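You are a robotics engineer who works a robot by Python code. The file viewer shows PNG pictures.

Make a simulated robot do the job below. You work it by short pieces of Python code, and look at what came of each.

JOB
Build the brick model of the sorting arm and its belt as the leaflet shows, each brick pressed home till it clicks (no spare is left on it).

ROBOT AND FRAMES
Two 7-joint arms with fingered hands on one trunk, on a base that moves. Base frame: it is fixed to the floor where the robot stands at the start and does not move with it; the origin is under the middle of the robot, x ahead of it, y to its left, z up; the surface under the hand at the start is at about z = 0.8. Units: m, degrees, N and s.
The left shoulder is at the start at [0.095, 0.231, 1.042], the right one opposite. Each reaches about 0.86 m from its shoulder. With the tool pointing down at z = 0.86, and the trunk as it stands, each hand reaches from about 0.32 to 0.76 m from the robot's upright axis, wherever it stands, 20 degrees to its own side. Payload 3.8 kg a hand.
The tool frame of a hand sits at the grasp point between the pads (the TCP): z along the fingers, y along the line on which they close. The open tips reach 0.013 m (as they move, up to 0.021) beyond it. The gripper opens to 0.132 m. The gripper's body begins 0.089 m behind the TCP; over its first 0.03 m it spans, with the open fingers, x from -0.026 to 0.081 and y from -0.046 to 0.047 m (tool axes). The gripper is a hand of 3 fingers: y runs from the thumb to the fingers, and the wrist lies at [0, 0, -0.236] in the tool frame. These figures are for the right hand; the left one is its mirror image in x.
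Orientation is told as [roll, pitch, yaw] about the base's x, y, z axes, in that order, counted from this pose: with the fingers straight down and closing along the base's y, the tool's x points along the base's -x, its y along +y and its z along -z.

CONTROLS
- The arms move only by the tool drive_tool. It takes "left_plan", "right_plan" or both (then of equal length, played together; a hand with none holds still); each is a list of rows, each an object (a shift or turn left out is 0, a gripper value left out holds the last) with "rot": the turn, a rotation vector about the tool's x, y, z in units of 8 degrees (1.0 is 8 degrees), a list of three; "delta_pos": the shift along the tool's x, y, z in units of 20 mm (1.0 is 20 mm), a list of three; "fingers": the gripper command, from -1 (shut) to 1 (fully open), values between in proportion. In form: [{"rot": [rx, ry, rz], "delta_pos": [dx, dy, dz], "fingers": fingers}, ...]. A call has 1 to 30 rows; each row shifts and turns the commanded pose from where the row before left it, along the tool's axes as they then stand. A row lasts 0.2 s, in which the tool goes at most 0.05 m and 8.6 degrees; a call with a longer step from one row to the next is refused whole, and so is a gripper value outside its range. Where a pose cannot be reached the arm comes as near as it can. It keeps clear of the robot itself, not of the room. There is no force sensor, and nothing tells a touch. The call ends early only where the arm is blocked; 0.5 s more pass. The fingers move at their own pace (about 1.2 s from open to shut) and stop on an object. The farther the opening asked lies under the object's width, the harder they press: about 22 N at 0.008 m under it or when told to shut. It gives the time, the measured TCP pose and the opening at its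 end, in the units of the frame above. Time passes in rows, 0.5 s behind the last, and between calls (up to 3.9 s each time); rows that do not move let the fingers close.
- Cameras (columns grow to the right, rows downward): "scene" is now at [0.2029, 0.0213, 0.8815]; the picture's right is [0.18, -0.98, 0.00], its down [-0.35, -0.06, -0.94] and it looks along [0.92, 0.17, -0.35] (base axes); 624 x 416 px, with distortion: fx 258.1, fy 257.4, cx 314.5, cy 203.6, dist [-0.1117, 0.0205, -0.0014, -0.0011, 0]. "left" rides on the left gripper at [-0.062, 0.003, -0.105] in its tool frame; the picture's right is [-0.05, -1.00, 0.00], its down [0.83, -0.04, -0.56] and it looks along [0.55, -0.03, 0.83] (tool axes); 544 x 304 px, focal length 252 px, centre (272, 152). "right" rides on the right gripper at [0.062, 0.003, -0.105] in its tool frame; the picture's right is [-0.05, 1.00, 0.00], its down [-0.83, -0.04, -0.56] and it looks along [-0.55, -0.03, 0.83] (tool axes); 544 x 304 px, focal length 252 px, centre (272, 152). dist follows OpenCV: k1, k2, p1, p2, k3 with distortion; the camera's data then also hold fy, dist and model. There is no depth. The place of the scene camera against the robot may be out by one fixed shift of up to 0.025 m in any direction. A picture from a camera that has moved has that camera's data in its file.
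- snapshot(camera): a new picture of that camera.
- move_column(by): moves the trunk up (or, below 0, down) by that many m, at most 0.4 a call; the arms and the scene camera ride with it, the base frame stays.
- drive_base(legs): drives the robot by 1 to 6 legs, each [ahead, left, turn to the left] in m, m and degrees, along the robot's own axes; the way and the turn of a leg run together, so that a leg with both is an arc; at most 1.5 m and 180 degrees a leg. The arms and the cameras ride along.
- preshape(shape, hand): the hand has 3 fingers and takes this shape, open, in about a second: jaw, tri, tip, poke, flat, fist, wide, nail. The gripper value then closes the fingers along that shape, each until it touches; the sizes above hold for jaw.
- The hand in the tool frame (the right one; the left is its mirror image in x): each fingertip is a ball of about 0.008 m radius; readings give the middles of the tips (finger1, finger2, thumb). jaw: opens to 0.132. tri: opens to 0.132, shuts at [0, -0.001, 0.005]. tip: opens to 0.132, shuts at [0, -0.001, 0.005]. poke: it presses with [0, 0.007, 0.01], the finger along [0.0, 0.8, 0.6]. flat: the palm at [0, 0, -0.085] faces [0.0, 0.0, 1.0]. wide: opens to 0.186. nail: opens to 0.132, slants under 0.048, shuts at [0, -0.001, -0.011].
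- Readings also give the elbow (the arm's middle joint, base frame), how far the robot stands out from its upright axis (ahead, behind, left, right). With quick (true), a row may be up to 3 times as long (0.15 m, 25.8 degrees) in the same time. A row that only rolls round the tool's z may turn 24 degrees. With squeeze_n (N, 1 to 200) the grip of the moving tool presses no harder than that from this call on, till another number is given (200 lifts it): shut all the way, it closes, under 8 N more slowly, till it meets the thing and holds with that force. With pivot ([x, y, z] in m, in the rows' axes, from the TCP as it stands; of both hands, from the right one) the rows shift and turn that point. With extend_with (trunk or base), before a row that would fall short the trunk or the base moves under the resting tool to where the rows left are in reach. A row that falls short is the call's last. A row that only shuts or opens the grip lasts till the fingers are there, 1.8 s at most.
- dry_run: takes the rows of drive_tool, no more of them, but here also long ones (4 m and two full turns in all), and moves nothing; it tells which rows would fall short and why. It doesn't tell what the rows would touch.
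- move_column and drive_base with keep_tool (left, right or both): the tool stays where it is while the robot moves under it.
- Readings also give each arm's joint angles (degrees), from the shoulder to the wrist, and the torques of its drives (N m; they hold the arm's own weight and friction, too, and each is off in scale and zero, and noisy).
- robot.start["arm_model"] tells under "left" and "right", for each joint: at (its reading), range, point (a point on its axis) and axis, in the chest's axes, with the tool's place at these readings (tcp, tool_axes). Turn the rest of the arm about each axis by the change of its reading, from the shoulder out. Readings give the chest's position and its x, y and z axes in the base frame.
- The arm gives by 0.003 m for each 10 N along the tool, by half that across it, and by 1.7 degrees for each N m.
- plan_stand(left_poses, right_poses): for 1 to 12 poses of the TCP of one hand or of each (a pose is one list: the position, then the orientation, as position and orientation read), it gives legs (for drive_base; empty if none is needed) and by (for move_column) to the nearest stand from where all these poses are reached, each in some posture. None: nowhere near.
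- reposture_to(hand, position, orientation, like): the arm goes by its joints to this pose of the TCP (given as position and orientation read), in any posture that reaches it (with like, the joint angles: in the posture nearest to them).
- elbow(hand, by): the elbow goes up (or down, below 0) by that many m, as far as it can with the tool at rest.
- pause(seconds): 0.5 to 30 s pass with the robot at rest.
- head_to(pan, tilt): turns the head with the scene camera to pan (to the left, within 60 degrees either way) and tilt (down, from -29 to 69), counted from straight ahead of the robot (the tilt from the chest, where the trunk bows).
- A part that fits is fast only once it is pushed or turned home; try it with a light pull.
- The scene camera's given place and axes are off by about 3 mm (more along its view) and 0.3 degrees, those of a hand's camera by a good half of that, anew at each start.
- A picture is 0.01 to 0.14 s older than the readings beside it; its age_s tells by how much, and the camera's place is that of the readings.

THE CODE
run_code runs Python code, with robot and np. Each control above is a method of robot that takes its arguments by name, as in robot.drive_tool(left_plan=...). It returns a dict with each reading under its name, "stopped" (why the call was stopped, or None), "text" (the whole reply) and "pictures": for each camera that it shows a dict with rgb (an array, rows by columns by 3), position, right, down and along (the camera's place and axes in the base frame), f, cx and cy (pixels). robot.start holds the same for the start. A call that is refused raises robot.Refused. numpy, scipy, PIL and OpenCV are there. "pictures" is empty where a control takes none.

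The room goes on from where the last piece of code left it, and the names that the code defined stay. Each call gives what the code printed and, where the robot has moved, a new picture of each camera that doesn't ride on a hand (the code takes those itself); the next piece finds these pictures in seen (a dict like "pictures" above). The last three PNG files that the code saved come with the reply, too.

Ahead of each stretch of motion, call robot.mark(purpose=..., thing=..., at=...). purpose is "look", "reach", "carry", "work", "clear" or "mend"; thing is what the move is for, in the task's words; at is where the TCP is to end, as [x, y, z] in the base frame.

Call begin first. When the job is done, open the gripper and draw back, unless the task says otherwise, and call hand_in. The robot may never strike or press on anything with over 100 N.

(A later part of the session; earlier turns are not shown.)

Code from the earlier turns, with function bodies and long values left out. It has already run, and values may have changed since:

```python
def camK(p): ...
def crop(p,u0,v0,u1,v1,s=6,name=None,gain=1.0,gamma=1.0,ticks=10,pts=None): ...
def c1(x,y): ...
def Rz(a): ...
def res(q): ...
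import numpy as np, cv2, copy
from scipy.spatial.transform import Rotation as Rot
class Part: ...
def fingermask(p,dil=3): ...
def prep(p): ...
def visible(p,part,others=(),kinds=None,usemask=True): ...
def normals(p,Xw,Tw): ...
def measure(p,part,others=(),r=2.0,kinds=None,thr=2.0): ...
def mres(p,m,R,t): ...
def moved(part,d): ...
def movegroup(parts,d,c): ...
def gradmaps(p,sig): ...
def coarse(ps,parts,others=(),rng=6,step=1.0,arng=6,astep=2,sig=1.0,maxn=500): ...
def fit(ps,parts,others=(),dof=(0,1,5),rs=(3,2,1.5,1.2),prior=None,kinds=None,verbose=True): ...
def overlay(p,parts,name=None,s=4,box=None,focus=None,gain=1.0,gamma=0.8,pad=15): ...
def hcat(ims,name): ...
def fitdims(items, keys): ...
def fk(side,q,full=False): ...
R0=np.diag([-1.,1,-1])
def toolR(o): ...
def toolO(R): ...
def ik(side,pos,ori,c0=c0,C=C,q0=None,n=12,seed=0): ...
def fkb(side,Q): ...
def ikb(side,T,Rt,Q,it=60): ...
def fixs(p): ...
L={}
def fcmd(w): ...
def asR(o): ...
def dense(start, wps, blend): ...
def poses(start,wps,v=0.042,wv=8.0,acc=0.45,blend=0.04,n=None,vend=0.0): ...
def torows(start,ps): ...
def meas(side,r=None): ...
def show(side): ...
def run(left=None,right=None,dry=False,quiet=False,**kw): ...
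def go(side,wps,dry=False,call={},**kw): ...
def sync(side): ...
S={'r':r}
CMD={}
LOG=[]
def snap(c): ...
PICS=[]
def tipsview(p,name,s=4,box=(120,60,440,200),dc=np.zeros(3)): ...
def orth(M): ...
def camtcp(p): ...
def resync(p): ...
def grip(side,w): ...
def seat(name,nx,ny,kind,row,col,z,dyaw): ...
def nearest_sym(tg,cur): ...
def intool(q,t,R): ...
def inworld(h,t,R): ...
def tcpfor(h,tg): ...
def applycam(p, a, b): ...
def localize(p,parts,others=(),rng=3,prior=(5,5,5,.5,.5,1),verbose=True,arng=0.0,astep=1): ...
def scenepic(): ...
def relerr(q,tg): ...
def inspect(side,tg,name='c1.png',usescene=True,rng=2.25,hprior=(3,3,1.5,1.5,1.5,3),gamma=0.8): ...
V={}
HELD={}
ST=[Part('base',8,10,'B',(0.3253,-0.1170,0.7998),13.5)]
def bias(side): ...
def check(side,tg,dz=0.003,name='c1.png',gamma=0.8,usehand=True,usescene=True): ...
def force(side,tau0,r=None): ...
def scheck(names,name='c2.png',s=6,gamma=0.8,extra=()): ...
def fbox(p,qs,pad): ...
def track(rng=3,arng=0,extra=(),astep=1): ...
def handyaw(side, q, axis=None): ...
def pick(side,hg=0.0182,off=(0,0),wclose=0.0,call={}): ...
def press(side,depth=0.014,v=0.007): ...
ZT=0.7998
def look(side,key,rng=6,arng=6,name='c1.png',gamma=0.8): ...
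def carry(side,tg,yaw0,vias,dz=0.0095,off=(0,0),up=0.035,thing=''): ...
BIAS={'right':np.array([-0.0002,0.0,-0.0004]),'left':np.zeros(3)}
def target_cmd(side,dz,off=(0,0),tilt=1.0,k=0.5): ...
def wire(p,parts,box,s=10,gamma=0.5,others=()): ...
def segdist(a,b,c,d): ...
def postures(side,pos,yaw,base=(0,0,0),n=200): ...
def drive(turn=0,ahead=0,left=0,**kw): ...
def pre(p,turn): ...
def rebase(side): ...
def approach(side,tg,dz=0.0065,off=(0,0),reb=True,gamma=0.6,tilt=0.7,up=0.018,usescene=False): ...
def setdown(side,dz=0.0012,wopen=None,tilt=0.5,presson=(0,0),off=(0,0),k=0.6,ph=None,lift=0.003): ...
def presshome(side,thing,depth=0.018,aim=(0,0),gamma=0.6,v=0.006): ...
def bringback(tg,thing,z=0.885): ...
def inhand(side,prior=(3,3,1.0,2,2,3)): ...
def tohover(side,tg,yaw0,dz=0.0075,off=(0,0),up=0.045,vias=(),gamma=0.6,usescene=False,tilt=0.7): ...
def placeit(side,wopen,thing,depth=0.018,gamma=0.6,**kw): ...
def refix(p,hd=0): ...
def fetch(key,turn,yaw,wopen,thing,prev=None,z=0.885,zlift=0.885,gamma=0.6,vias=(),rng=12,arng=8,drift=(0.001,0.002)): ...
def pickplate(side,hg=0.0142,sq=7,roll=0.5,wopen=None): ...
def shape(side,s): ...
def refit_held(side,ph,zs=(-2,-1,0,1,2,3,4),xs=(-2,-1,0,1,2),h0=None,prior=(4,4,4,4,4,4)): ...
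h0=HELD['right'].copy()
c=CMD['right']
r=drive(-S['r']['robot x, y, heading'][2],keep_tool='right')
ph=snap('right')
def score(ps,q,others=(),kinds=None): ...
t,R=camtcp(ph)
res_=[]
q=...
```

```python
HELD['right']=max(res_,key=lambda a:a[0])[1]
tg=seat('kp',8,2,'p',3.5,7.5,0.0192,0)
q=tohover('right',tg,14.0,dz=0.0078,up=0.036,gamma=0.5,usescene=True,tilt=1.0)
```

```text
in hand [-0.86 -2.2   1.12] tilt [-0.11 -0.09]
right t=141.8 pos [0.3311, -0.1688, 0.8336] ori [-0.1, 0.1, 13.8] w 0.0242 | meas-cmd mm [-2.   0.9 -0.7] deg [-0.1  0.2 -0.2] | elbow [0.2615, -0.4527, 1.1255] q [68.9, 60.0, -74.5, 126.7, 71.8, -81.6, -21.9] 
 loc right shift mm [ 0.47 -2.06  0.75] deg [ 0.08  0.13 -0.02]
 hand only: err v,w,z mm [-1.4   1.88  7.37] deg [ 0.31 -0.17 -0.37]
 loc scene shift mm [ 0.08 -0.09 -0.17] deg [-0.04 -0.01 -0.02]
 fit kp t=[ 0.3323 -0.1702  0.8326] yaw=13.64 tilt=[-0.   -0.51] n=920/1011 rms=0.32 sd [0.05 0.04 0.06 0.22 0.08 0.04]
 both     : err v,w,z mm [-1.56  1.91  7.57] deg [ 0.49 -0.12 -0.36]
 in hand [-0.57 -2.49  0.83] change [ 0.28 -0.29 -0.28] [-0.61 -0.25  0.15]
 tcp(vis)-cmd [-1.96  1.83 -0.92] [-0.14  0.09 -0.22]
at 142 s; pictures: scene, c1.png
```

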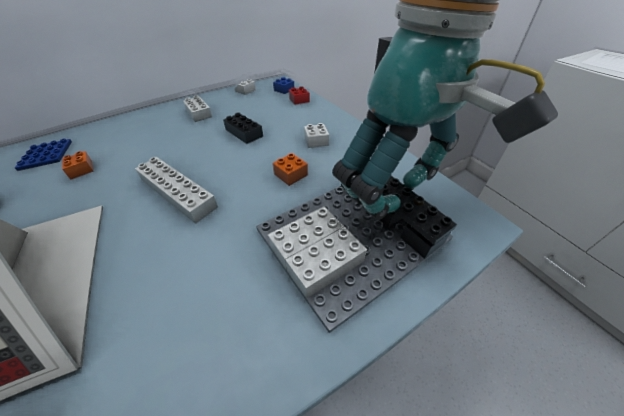

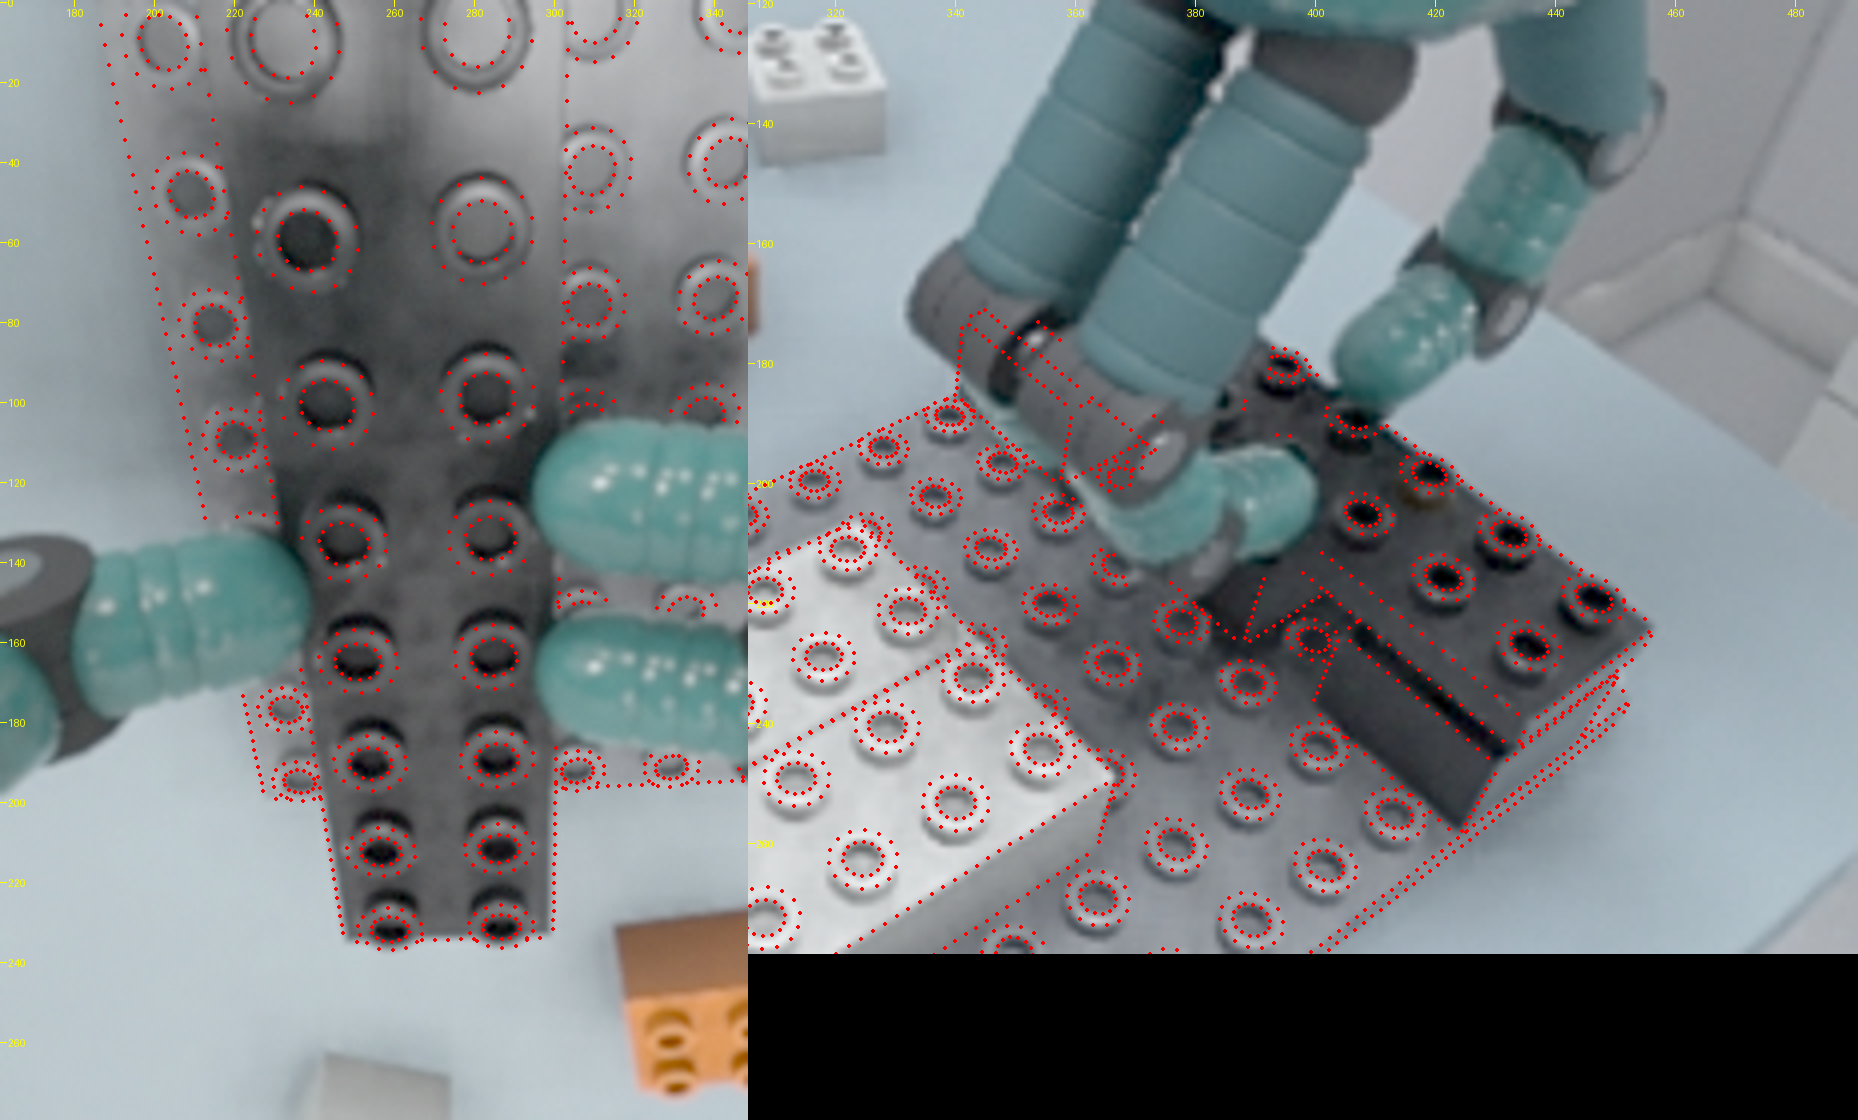

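```python
def fine(side,dz=0.0054,k=0.7,off=(0,0),tilt=0.7,gamma=0.6,usescene=False):
    t,R=target_cmd(side,dz,off=off,tilt=tilt,k=k); c=CMD[side]
    run(**{side:[(c[0]+(t-c[0])*0.75,R,c[2]),(t,R,c[2])]})
    return inspect(side,V['tg'],usescene=usescene,hprior=(3,3,0.7,1,1,3),gamma=gamma)
q=fine('right',gamma=0.5,usescene=True)
```

```text
right t=142.7 pos [0.3331, -0.1698, 0.8314] ori [-0.8, 0.0, 14.3] w 0.0242 | meas-cmd mm [-1.4  0.9 -0.6] deg [-0.4 -0.1 -0. ] | elbow [0.2659, -0.4519, 1.1229] q [69.0, 59.5, -74.9, 126.3, 71.3, -81.9, -22.3] 
 loc right shift mm [0.02 0.3  0.97] deg [0.16 0.15 0.03]
 hand only: err v,w,z mm [0.05 0.55 5.03] deg [-0.19 -0.26  0.07]
 loc scene shift mm [ 0.05 -0.04 -0.16] deg [-0.03 -0.   -0.02]
 fit kp t=[ 0.3341 -0.1712  0.8301] yaw=14.08 tilt=[-0.27  0.19] n=908/996 rms=0.31 sd [0.05 0.04 0.06 0.22 0.08 0.04]
 both     : err v,w,z mm [-0.03  0.54  5.13] deg [-0.25 -0.21  0.07]
 in hand [-0.62 -2.52  0.89] change [-0.05 -0.03  0.06] [ 0.07  0.   -0.01]
 tcp(vis)-cmd [-1.65  1.82 -0.99] [-0.42 -0.16 -0.15]
at 143 s; pictures: scene, c1.png
```

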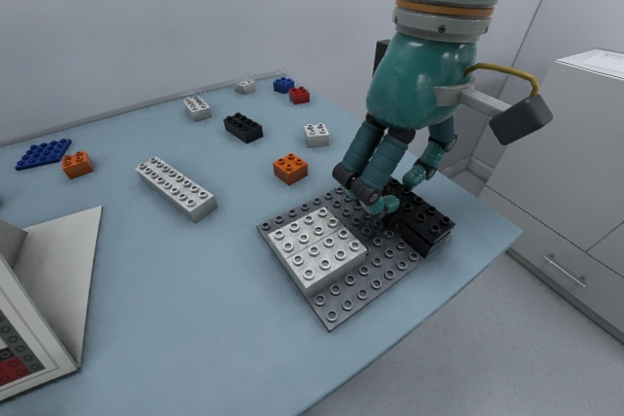

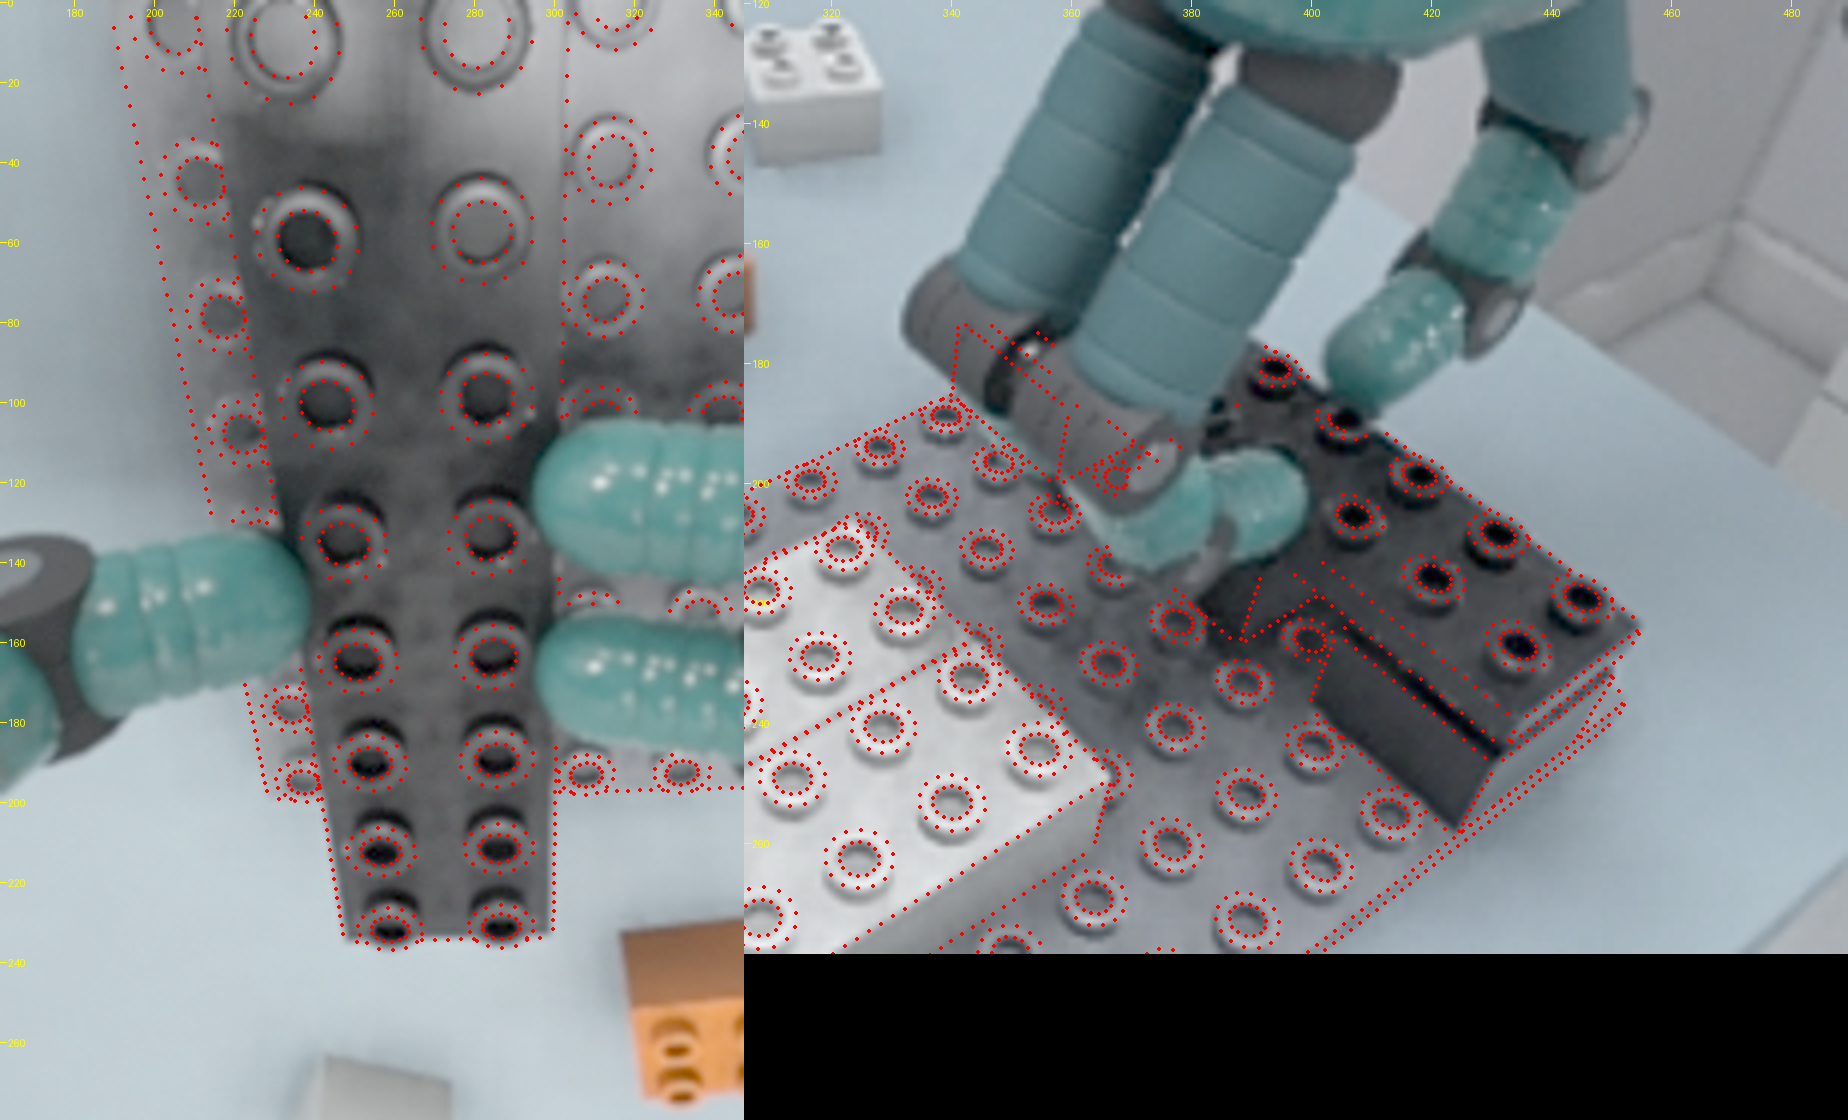

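```python
def visrebase(side):
    CMD[side]=(V['t']-BIAS[side],CMD[side][1],CMD[side][2])
visrebase('right')
def setdown_nail(side,dz=0.002,wopen=0.038,presson=(0,0),tilt=0.7,pyaw=None):
    t,R=target_cmd(side,dz,tilt=tilt,k=1); c=CMD[side]; tg=V['tg']; t1=t.copy(); t1[2]=min(c[0][2],t[2]-dz+0.005)
    ps_=[(t1,R,c[2])]+poses((t1,R,c[2]),[(t,R,None)],v=0.002)+[(t,R,wopen)]
    Rv=toolR([0,0,toolO(R)[2] if pyaw is None else pyaw])
    top=tg.t+ST[0].R@np.array([presson[0],presson[1],0])+Rv@np.array([0,-0.0015,0])+[-0.0006,0,tg.h+0.003+0.0042+0.013+0.005]-BIAS[side]
    ps_+=poses(ps_[-1],[(t+[0,0,0.016],R,None),(top,Rv,None)],v=0.025,blend=0.008)
    run(**{side:ps_},squeeze_n=200)
    shape(side,'jaw'); c=CMD[side]; run(**{side:[(c[0],c[1],0.0)]})
    return check(side,tg,gamma=0.5)
c=CMD['right']; CMD['right']=(c[0],c[1],0.0)
# keep the light squeeze until the plate is down
def setdown_nail(side,dz=0.002,wopen=0.038,presson=(0,0),tilt=0.7,pyaw=None):
    t,R=target_cmd(side,dz,tilt=tilt,k=1); c=CMD[side]; tg=V['tg']; t1=t.copy(); t1[2]=min(c[0][2],t[2]-dz+0.005)
    ps_=[(t1,R,c[2])]+poses((t1,R,c[2]),[(t,R,None)],v=0.002)+[(t,R,wopen)]
    Rv=toolR([0,0,toolO(R)[2] if pyaw is None else pyaw])
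    top=tg.t+ST[0].R@np.array([presson[0],presson[1],0])+Rv@np.array([0,-0.0015,0])+[-0.0006,0,tg.h+0.003+0.0042+0.013+0.005]-BIAS[side]
    ps_+=poses(ps_[-1],[(t+[0,0,0.016],R,None),(top,Rv,None)],v=0.025,blend=0.008)
    run(**{side:ps_})
    shape(side,'jaw'); q=check(side,tg,gamma=0.5); return q
q=setdown_nail('right')
```

```text
right t=146.0 pos [0.3349, -0.1748, 0.8572] ori [-0.2, 0.3, 14.3] w 0.0373 | meas-cmd mm [ 0.7 -1.7  0.2] deg [-0.3  0.2  0. ] | elbow [0.2644, -0.4589, 1.1444] q [71.7, 62.2, -73.7, 127.8, 75.9, -82.3, -23.2] 
jaw 146.9 0.1284 [[0.0121, 0.0731, 0.0053], [-0.0115, 0.0745, 0.0054], [0.0, -0.0736, 0.0038]] None
 CHECK kp z0 3.5 err mm [0.05 0.07 3.63] deg [ 0.91  0.15 -0.04] | tcp above seat [-1.2 -1.4 32. ] tcp(vis)-cmd [-0.7 -0.2 -0. ]
at 147 s; pictures: scene, c1.png
```

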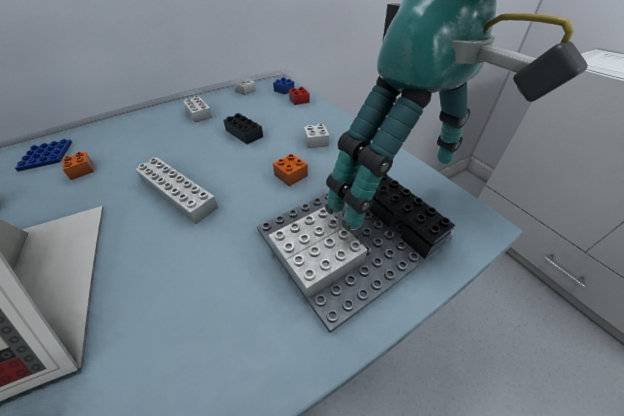

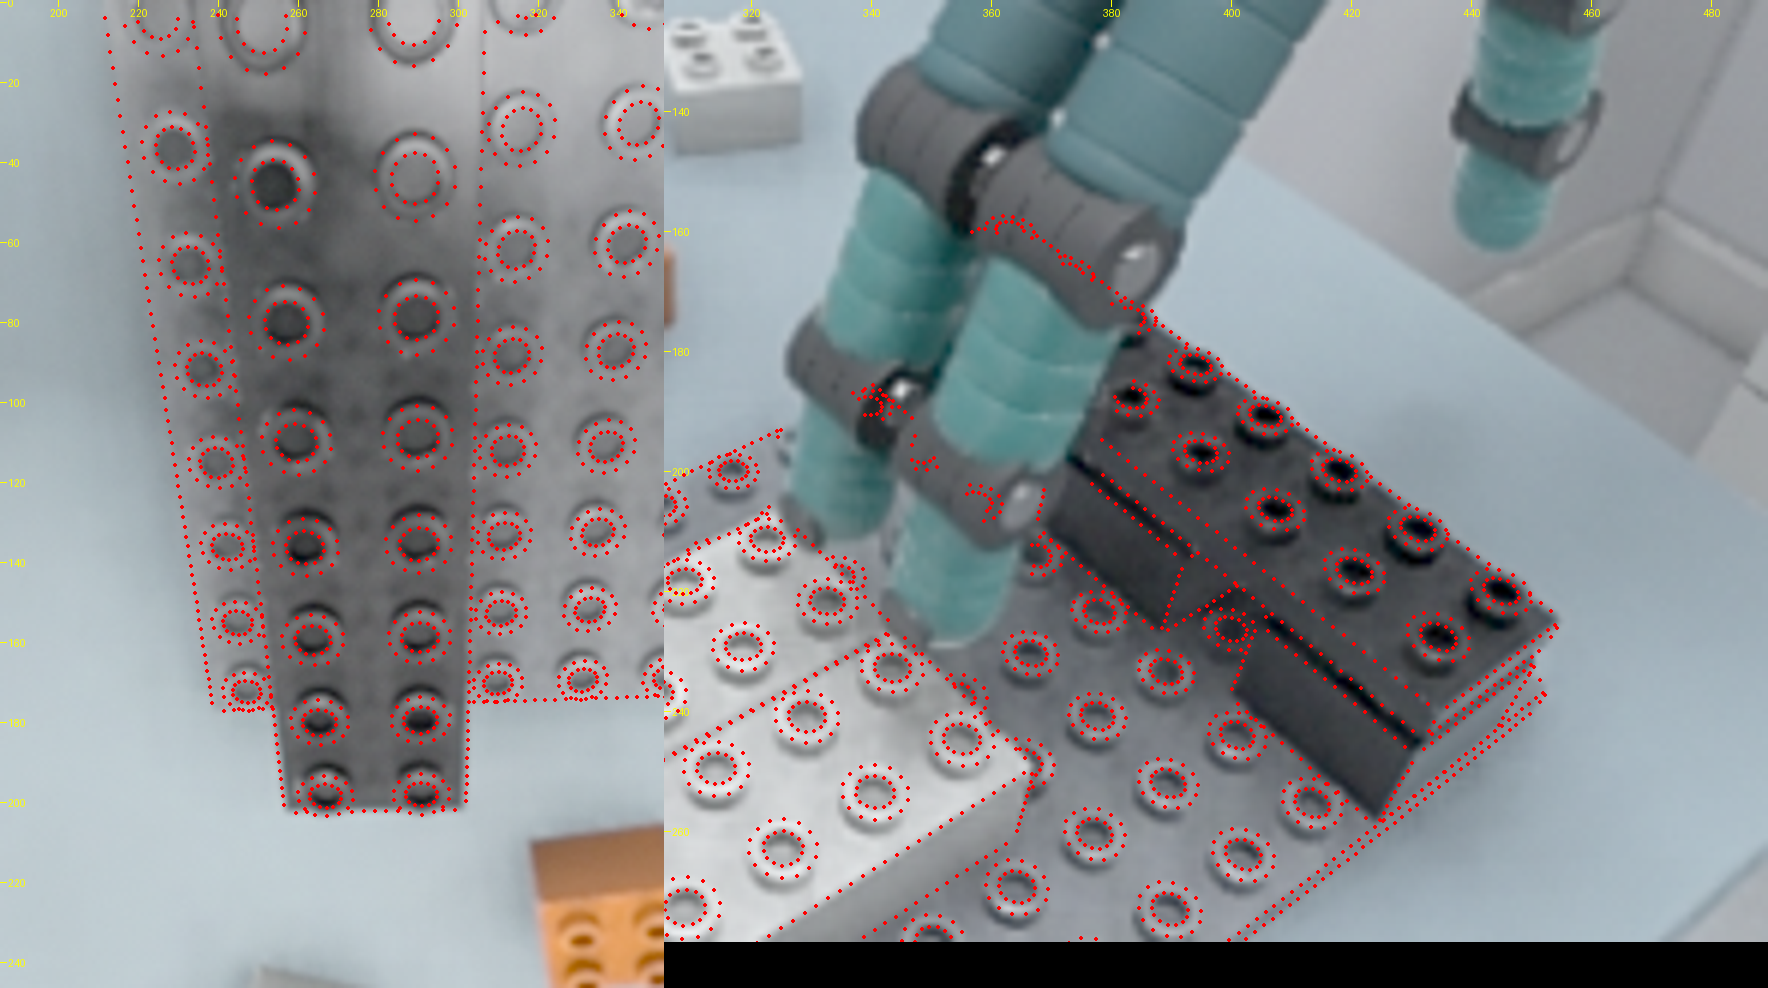

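```python
c=CMD['right']; robot.mark(purpose="work", thing="press black 2x8 plate home", at=[float(c[0][0]),float(c[0][1]),0.843])
run(right=[(c[0],c[1],0.0)],squeeze_n=200)
q=presshome('right','press black 2x8 plate home',depth=0.0165,gamma=0.5)
```

```text
right t=152.0 pos [0.335, -0.1749, 0.8568] ori [-0.2, 0.3, 14.3] w 0.0 | meas-cmd mm [ 0.8 -1.8 -0.2] deg [-0.3  0.2  0. ] | elbow [0.2631, -0.4572, 1.1438] q [71.7, 62.2, -73.7, 127.8, 75.9, -82.3, -23.2] 
 recentre [ 0.6  0.2 -0. ]
right t=154.2 pos [0.3358, -0.1715, 0.8446] ori [-0.1, -0.4, 14.4] w 0.0 | meas-cmd mm [ 0.9  1.4 15.9] deg [ 0.  -0.4  0.1] | elbow [0.2618, -0.459, 1.1345] q [70.1, 61.1, -74.5, 126.6, 73.3, -81.1, -23.4] 
 force [-4.3  1.  34.2] [[0.0113, -0.0028, 0.0017], [-0.0122, -0.0021, 0.0018], [0.0002, -0.0026, 0.0016]]
 CHECK kp z0 0.0 err mm [-0.02  0.2  -0.02] deg [ 0.38  0.11 -0.06] | tcp above seat [ 1.1  2.3 18. ] tcp(vis)-cmd [-0.1  3.7 14.3]
 tip centre above part top: 9.9 (10.0-10.9 when home)
at 154 s; pictures: scene, c1.png
```

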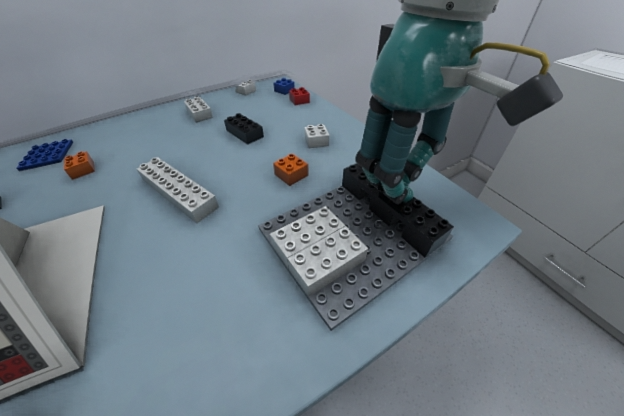

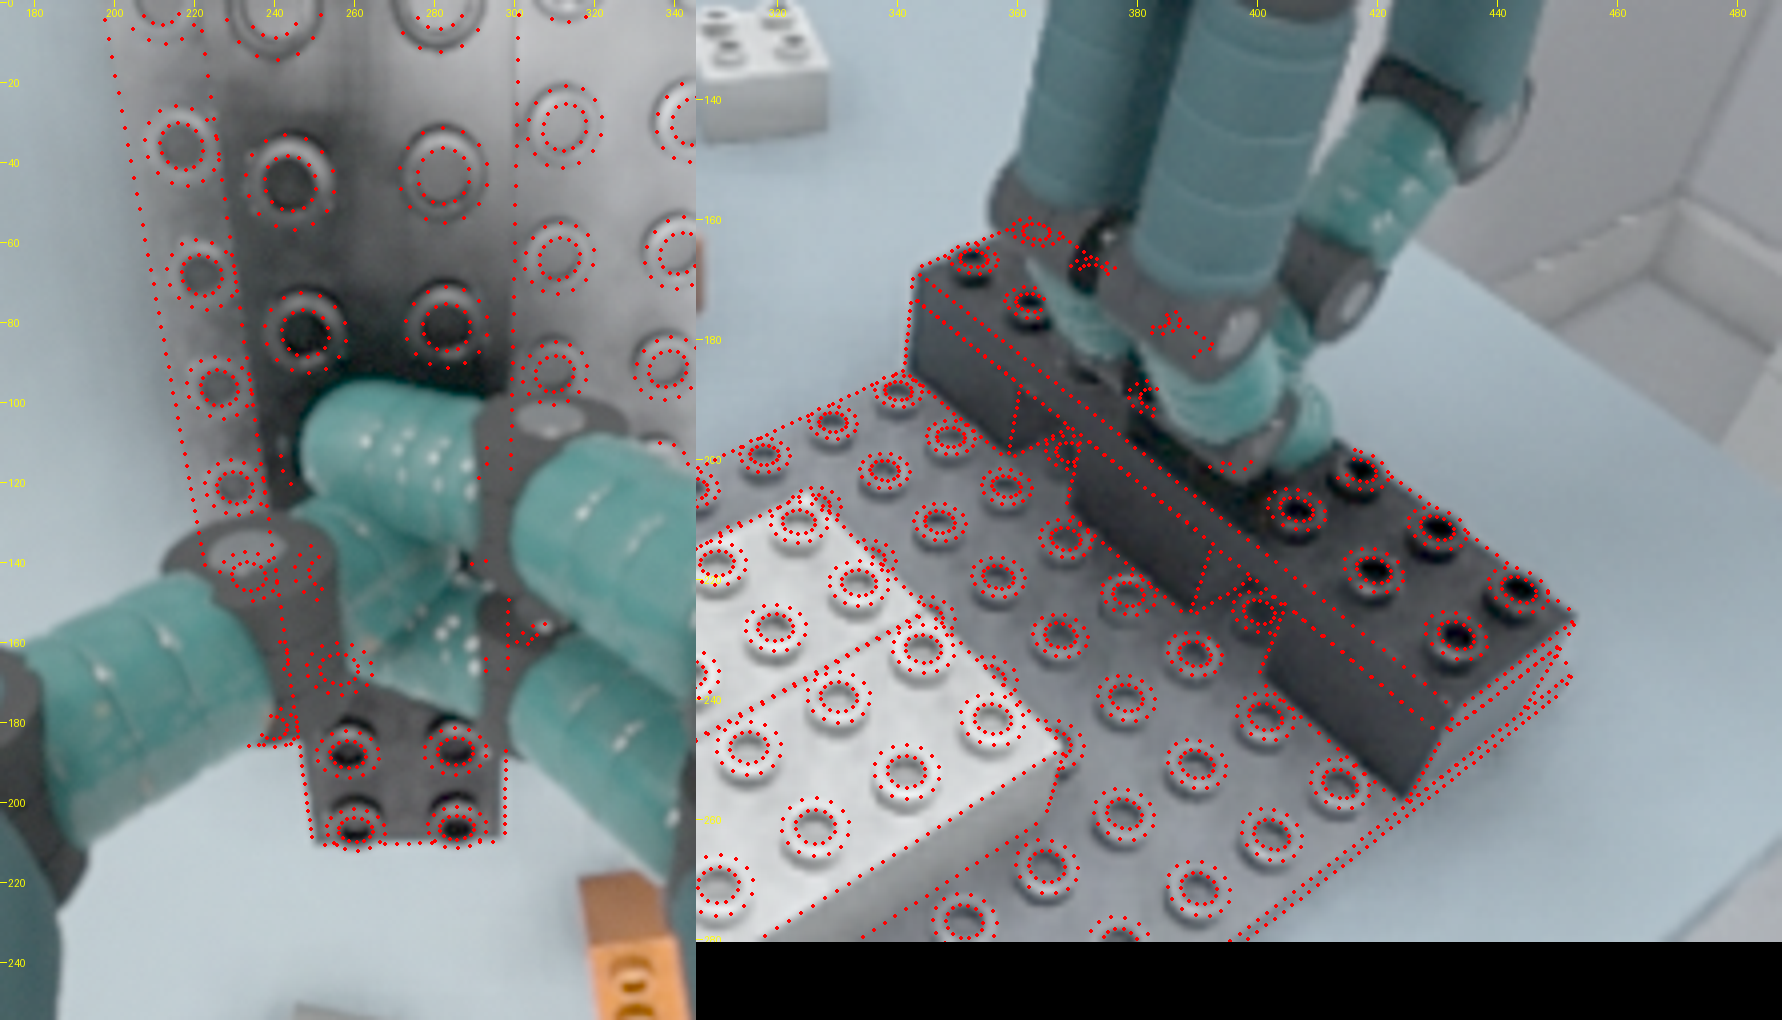

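```python
ST.append(V['tg']); L['bp']=Part('bp',4,4,'p',(0.637,0.270,ZT),0)
c=CMD['right']; dr=np.array([0.001,0.002,0])
robot.mark(purpose="reach", thing="blue 4x4 plate (step 4)", at=[0.637,0.27,0.797])
up=c[0]+dr+[0,0,0.017]; ps_=[(c[0]+dr*0.4+[0,0,0.005],c[1],c[2]),(up,c[1],c[2])]
H=pre([0.637,0.27,0.87],60); mid=np.array([0.40,-0.25,0.885])
ps_+=poses(ps_[-1],[([up[0],up[1],0.88],14,None),(mid,-10,None)],blend=0.03,acc=0.7)
run(right=ps_); shape('right','nail')
go('right',[(H,-60,0.068)]); run(right=[CMD['right']]) if abs(S['r']['right_width']-0.068)>0.003 else None
print(S['r']['right_fingertips'])
track(); b=scheck(['kp'],gamma=0.5,s=7)
ph=snap('right'); crop(ph,60,40,484,280,3,'c1.png',1,0.6)
```

```text
right t=156.3 pos [0.4014, -0.251, 0.8862] ori [0.1, 0.3, -9.8] w 0.0 | meas-cmd mm [ 1.4 -1.   1.2] deg [0.2 0.3 0.2] | elbow [0.227, -0.4916, 1.1684] q [70.9, 71.4, -67.9, 115.9, 84.1, -81.2, -20.2] 
nail 157.3 0.1217 [[0.0113, 0.0666, 0.0068], [-0.0118, 0.067, 0.008], [0.0004, -0.0713, 0.0056]] None
right t=159.7 pos [0.5515, -0.4191, 0.8717] ori [-0.1, 0.2, -60.0] w 0.0704 | meas-cmd mm [-0.8 -2.4  1.7] deg [0.1 0.2 0. ] | elbow [0.261, -0.4628, 1.1516] q [72.7, 63.4, -66.6, 62.8, 89.2, -81.3, -16.0] 
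[[0.0127, 0.0403, 0.003], [-0.0127, 0.0392, 0.0032], [0.0001, -0.0443, 0.0037]]
 plate now base t=[ 0.3228 -0.1264  0.7998] yaw=13.99 tilt=[0. 0.] moved [ 0.1 -1.3  0. ] -0.02
 loc scene shift mm [ 0.01 -0.04  0.03] deg [-0.06 -0.02 -0.02]
 SEAT kp dz -0.15 mm | with tilt dz -0.08 [-0.42 -0.06]
at 160 s; pictures: scene, c1.png
```

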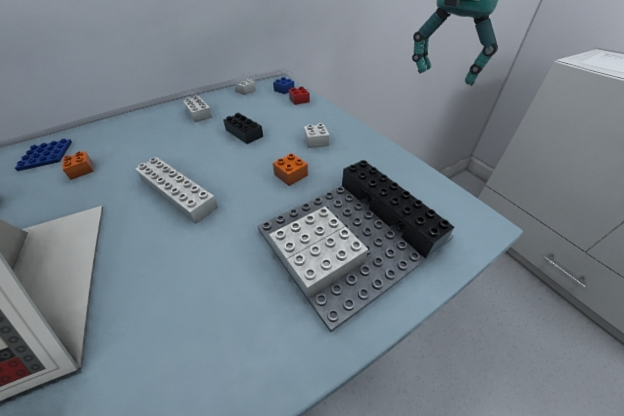

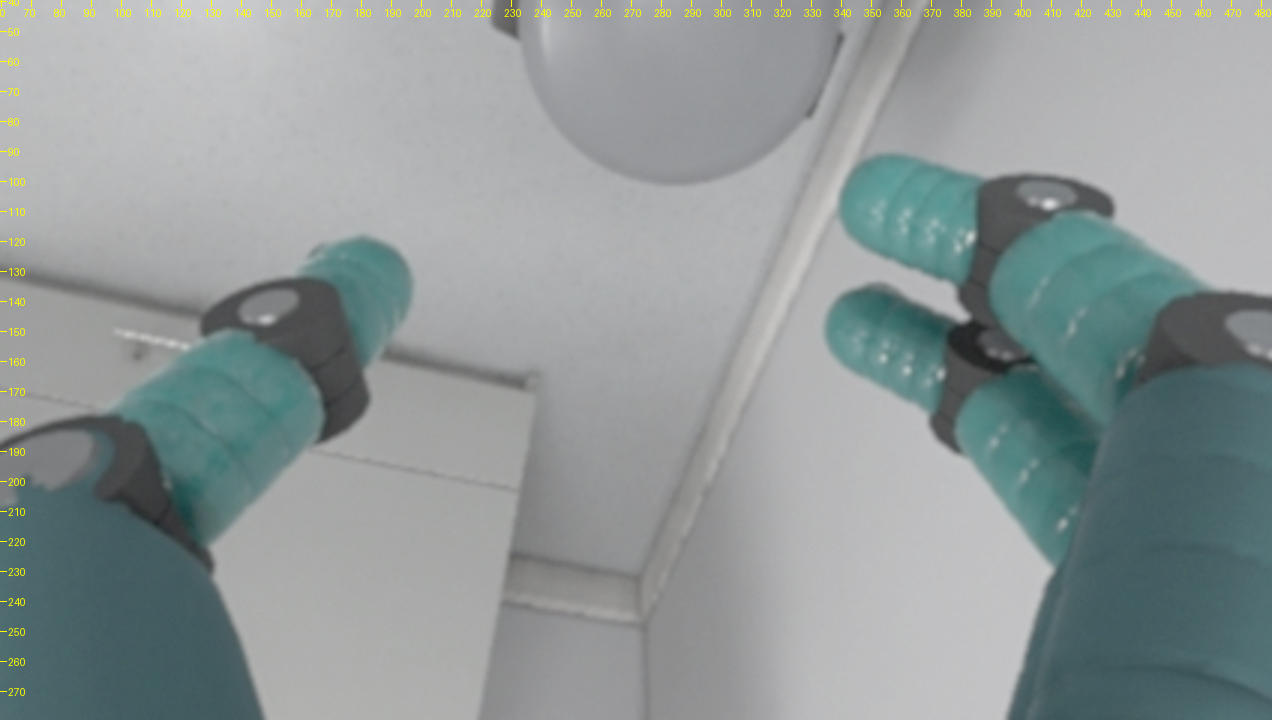

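```python
for cm,r in LOG:
    if 123<r['clock']<130 or r['clock']>156: print(r['clock'],cm['right'][2],r['right_width'],r['right_shape'],r['right_fingertips'])
nailpics=[p for p in PICS if p['cam']=='right' and 126<p['read']['clock']<127]
hcat([crop(nailpics[0],180,110,240,190,10,None,1,0.5,10),crop(nailpics[0],305,90,365,190,10,None,1,0.5,10)],'c1.png')
```

```text
125.3 0.043 0.0545 nail [[0.012, 0.0314, -0.0097], [-0.0121, 0.0318, -0.0109], [-0.0004, -0.0397, -0.0026]]
126.3 0.043 0.042 nail [[0.0112, 0.0292, -0.0105], [-0.0121, 0.0287, -0.011], [0.0001, -0.0314, -0.0119]]
127.8 0.043 0.0421 nail [[0.0112, 0.0292, -0.0105], [-0.0121, 0.0287, -0.011], [0.0004, -0.0296, -0.0111]]
128.9 0.0 0.028 nail [[0.0119, 0.0197, -0.0107], [-0.0116, 0.0193, -0.011], [-0.0002, -0.025, -0.0121]]
129.9 0.0 0.0246 nail [[0.0127, 0.0196, -0.0115], [-0.0117, 0.0189, -0.0111], [0.0007, -0.022, -0.0119]]
156.3 0.0 0.0 jaw [[0.0128, 0.0008, 0.0039], [-0.012, 0.0012, 0.0045], [0.0005, -0.0027, 0.002]]
159.7 0.068 0.0704 nail [[0.0127, 0.0403, 0.003], [-0.0127, 0.0392, 0.0032], [0.0001, -0.0443, 0.0037]]
at 160 s; pictures: c1.png
```

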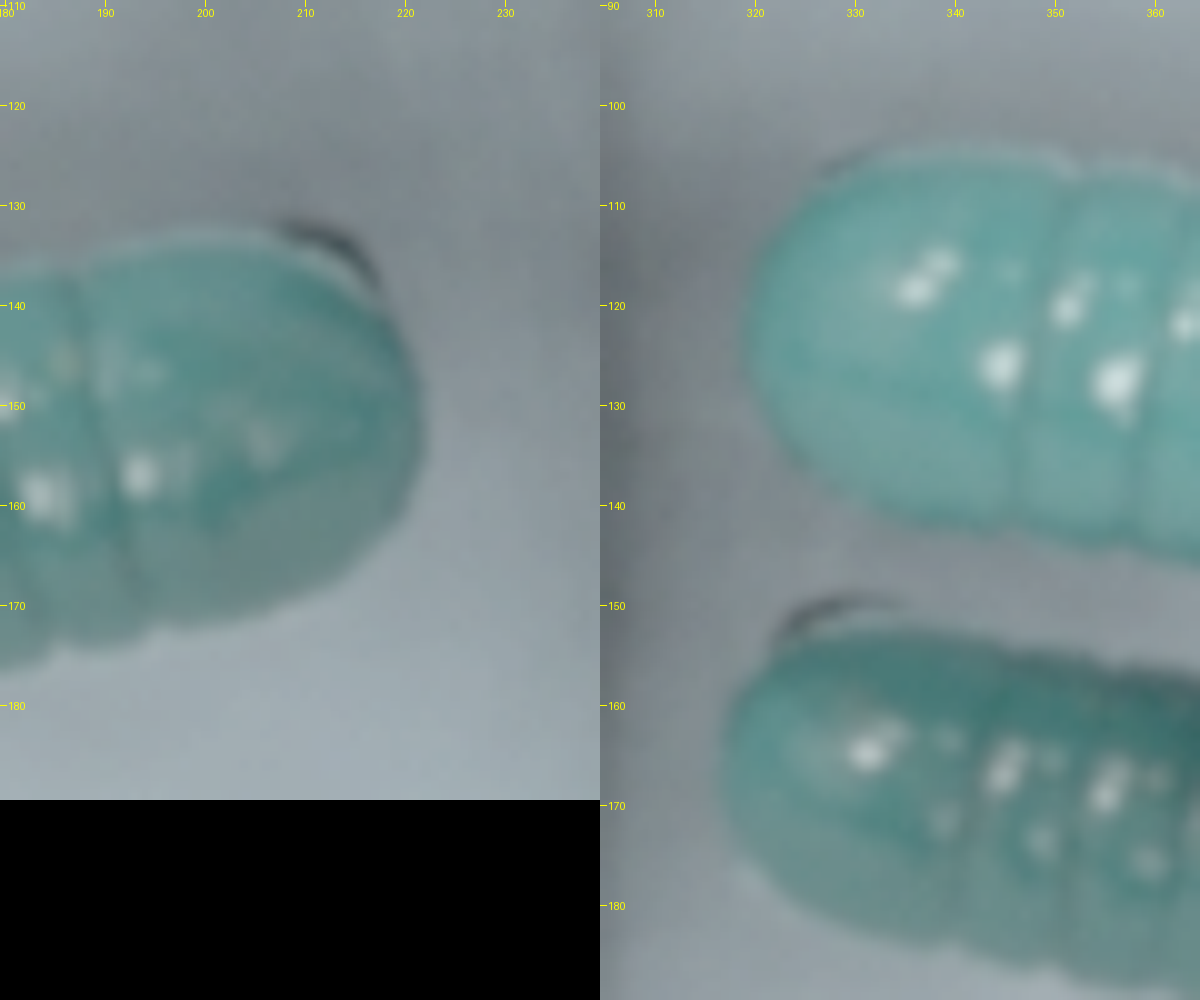

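```python
drive(60); rebase('right')
q=look('right','bp',rng=12,arng=3,gamma=0.7); L['bp']=q
c=CMD['right']; yaw=toolO(c[1])[2]+handyaw('right',q)-toolO(V['lR'])[2]; R2=toolR([0,0,yaw])
go('right',[(np.r_[q.t[:2],0.824]+R2@np.array([0,0.0018,0]),yaw,0.0512)],v=0.012)
print(S['r']['right_fingertips'])
q=look('right','bp',rng=3,arng=1,gamma=0.7,name='c2.png'); L['bp']=q
```

```text
base [-2.e-04 -1.e-04 -6.e-01] -> [2.00e-04 6.00e-04 6.07e+01] t 162.8  chest [-0.0063, -0.01, 1.1776]
right t=162.8 pos [0.633, 0.2793, 0.8706] ori [0.0, 0.2, 0.9] w 0.0672 | meas-cmd mm [ 2.  -5.8  0.6] deg [-0.   0.2 -0.4] | elbow [0.5311, 0.002, 1.1546] q [72.8, 63.4, -66.6, 62.9, 89.0, -81.2, -15.9] 
 rebase [ 2.6 -5.4  0.9]
 fit bp t=[0.6352 0.2699 0.7998] yaw=-0.20 tilt=[0. 0.] n=700/729 rms=0.21 sd [0.03 0.03 0.07]
 tcp(cam)-cmd [0.4 0.3 0.2] free z 0.7996 part in tool [-1.5 -9.8 71.1]
right t=165.3 pos [0.6357, 0.272, 0.8237] ori [-0.1, 0.2, 0.0] w 0.0513 | meas-cmd mm [ 0.5  0.3 -0.3] deg [-0.1  0.2  0.3] | elbow [0.5281, 0.003, 1.1282] q [68.4, 61.4, -66.7, 61.1, 87.6, -76.6, -16.0] 
[[0.0122, 0.0343, -0.008], [-0.0123, 0.0343, -0.0084], [-0.0002, -0.0344, -0.0101]]
 fit bp t=[0.6361 0.2699 0.7998] yaw=-0.17 tilt=[0. 0.] n=685/708 rms=0.27 sd [0.03 0.03 0.06]
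 tcp(cam)-cmd [ 1.3 -0.  -0.6] free z 0.7999 part in tool [-0.9 -1.8 24.2]
at 165 s; pictures: scene, c1.png, c2.png
```

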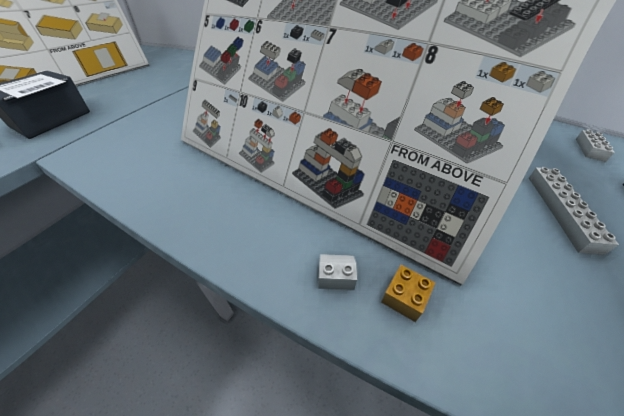

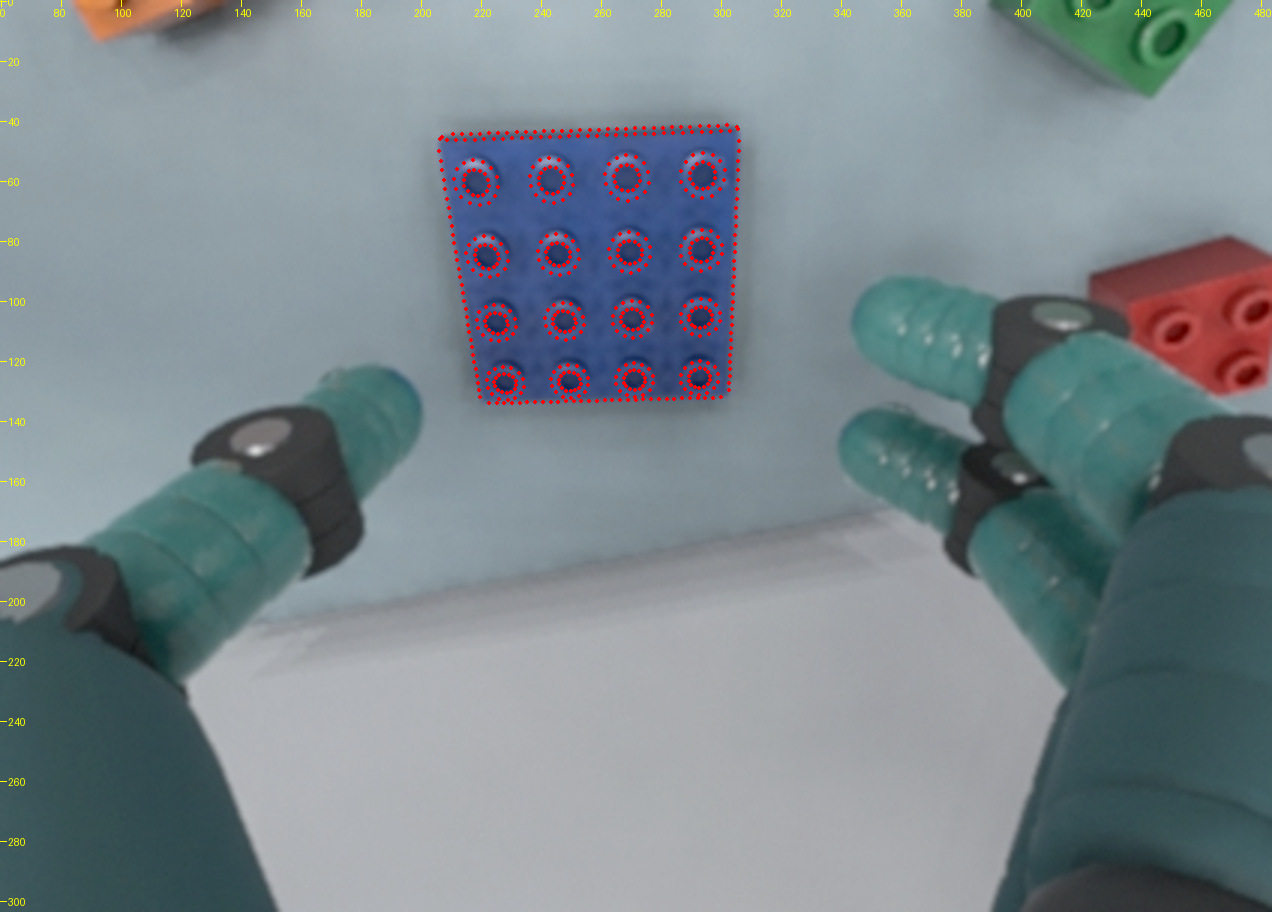

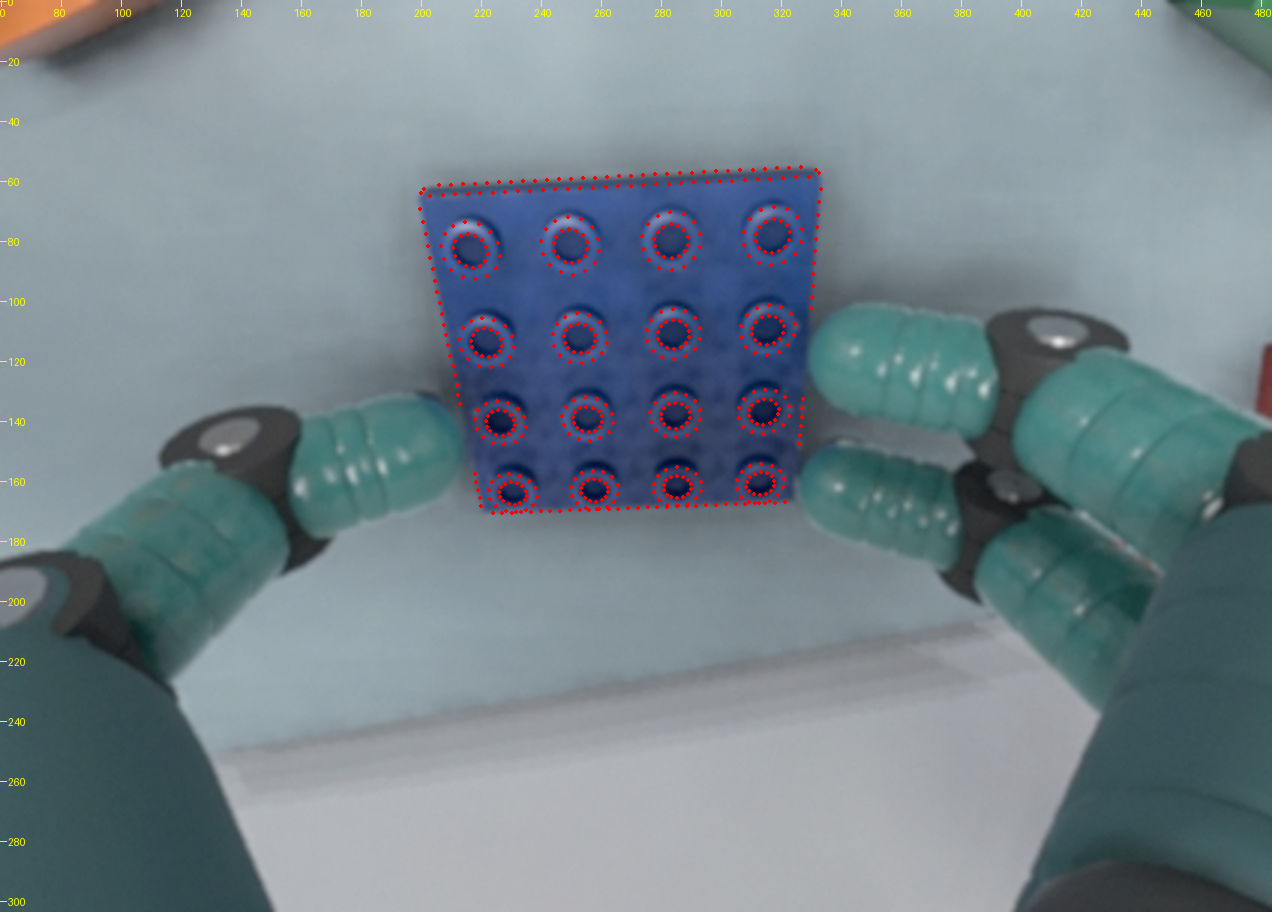

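```python
q=V['lq']; c=CMD['right']; t0=np.array(S['r']['right_joint torques'])
R2=toolR([0.8,0,toolO(c[1])[2]-0.1]); goal=np.array([q.t[0]-0.0002,q.t[1],0.8062])+R2@np.array([0,0.0006,0])
ps_=poses(c,[(goal+[0,0,0.003],R2,None)],v=0.012)+[(goal+[0,0,0.001],R2,c[2]),(goal,R2,c[2]),(goal-[0,0,0.0007],R2,0.0),(goal-[0,0,0.0014],R2,0.0),(goal-[0,0,0.0014],R2,0.0),(goal-[0,0,0.0014],R2,0.0)]
run(right=ps_,squeeze_n=6); print(force('right',t0),S['r']['right_fingertips'])
ph=snap('right'); t,R=camtcp(ph); g=coarse([ph],[q],rng=3,step=0.75,arng=2,astep=1); g=fit([ph],g,dof=range(6),prior=(5,5,3,3,3,5),rs=(3,2,1.5,1.2,1.2))[0]; HELD['right']=intool(g,t,R); print('held',np.round(HELD['right'].t*1e3,1),np.round(np.degrees(HELD['right'].R[:2,2]),2))
overlay(ph,[g],'c1.png',5,box=[140,60,420,230],gamma=0.6)
```

```text
right t=167.8 pos [0.6383, 0.2692, 0.8066] ori [0.6, 0.0, -0.5] w 0.0501 | meas-cmd mm [ 2.3 -1.3  1.8] deg [-0.2  0.  -0.1] | elbow [0.525, -0.0003, 1.1222] q [66.7, 60.5, -66.4, 59.8, 87.1, -74.4, -16.5] 
[-0.   0.2  2.7] [[0.0128, 0.032, -0.0101], [-0.0126, 0.0327, -0.01], [0.0006, -0.0328, -0.0105]]
 fit bp t=[0.638  0.2681 0.7991] yaw=-0.20 tilt=[-0.12 -0.1 ] n=604/644 rms=0.26 sd [0.06 0.03 0.09 0.19 0.13 0.08]
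held [ 1.5 -1.3  6.8] [0.14 0.55]
at 168 s; pictures: scene, c1.png
```

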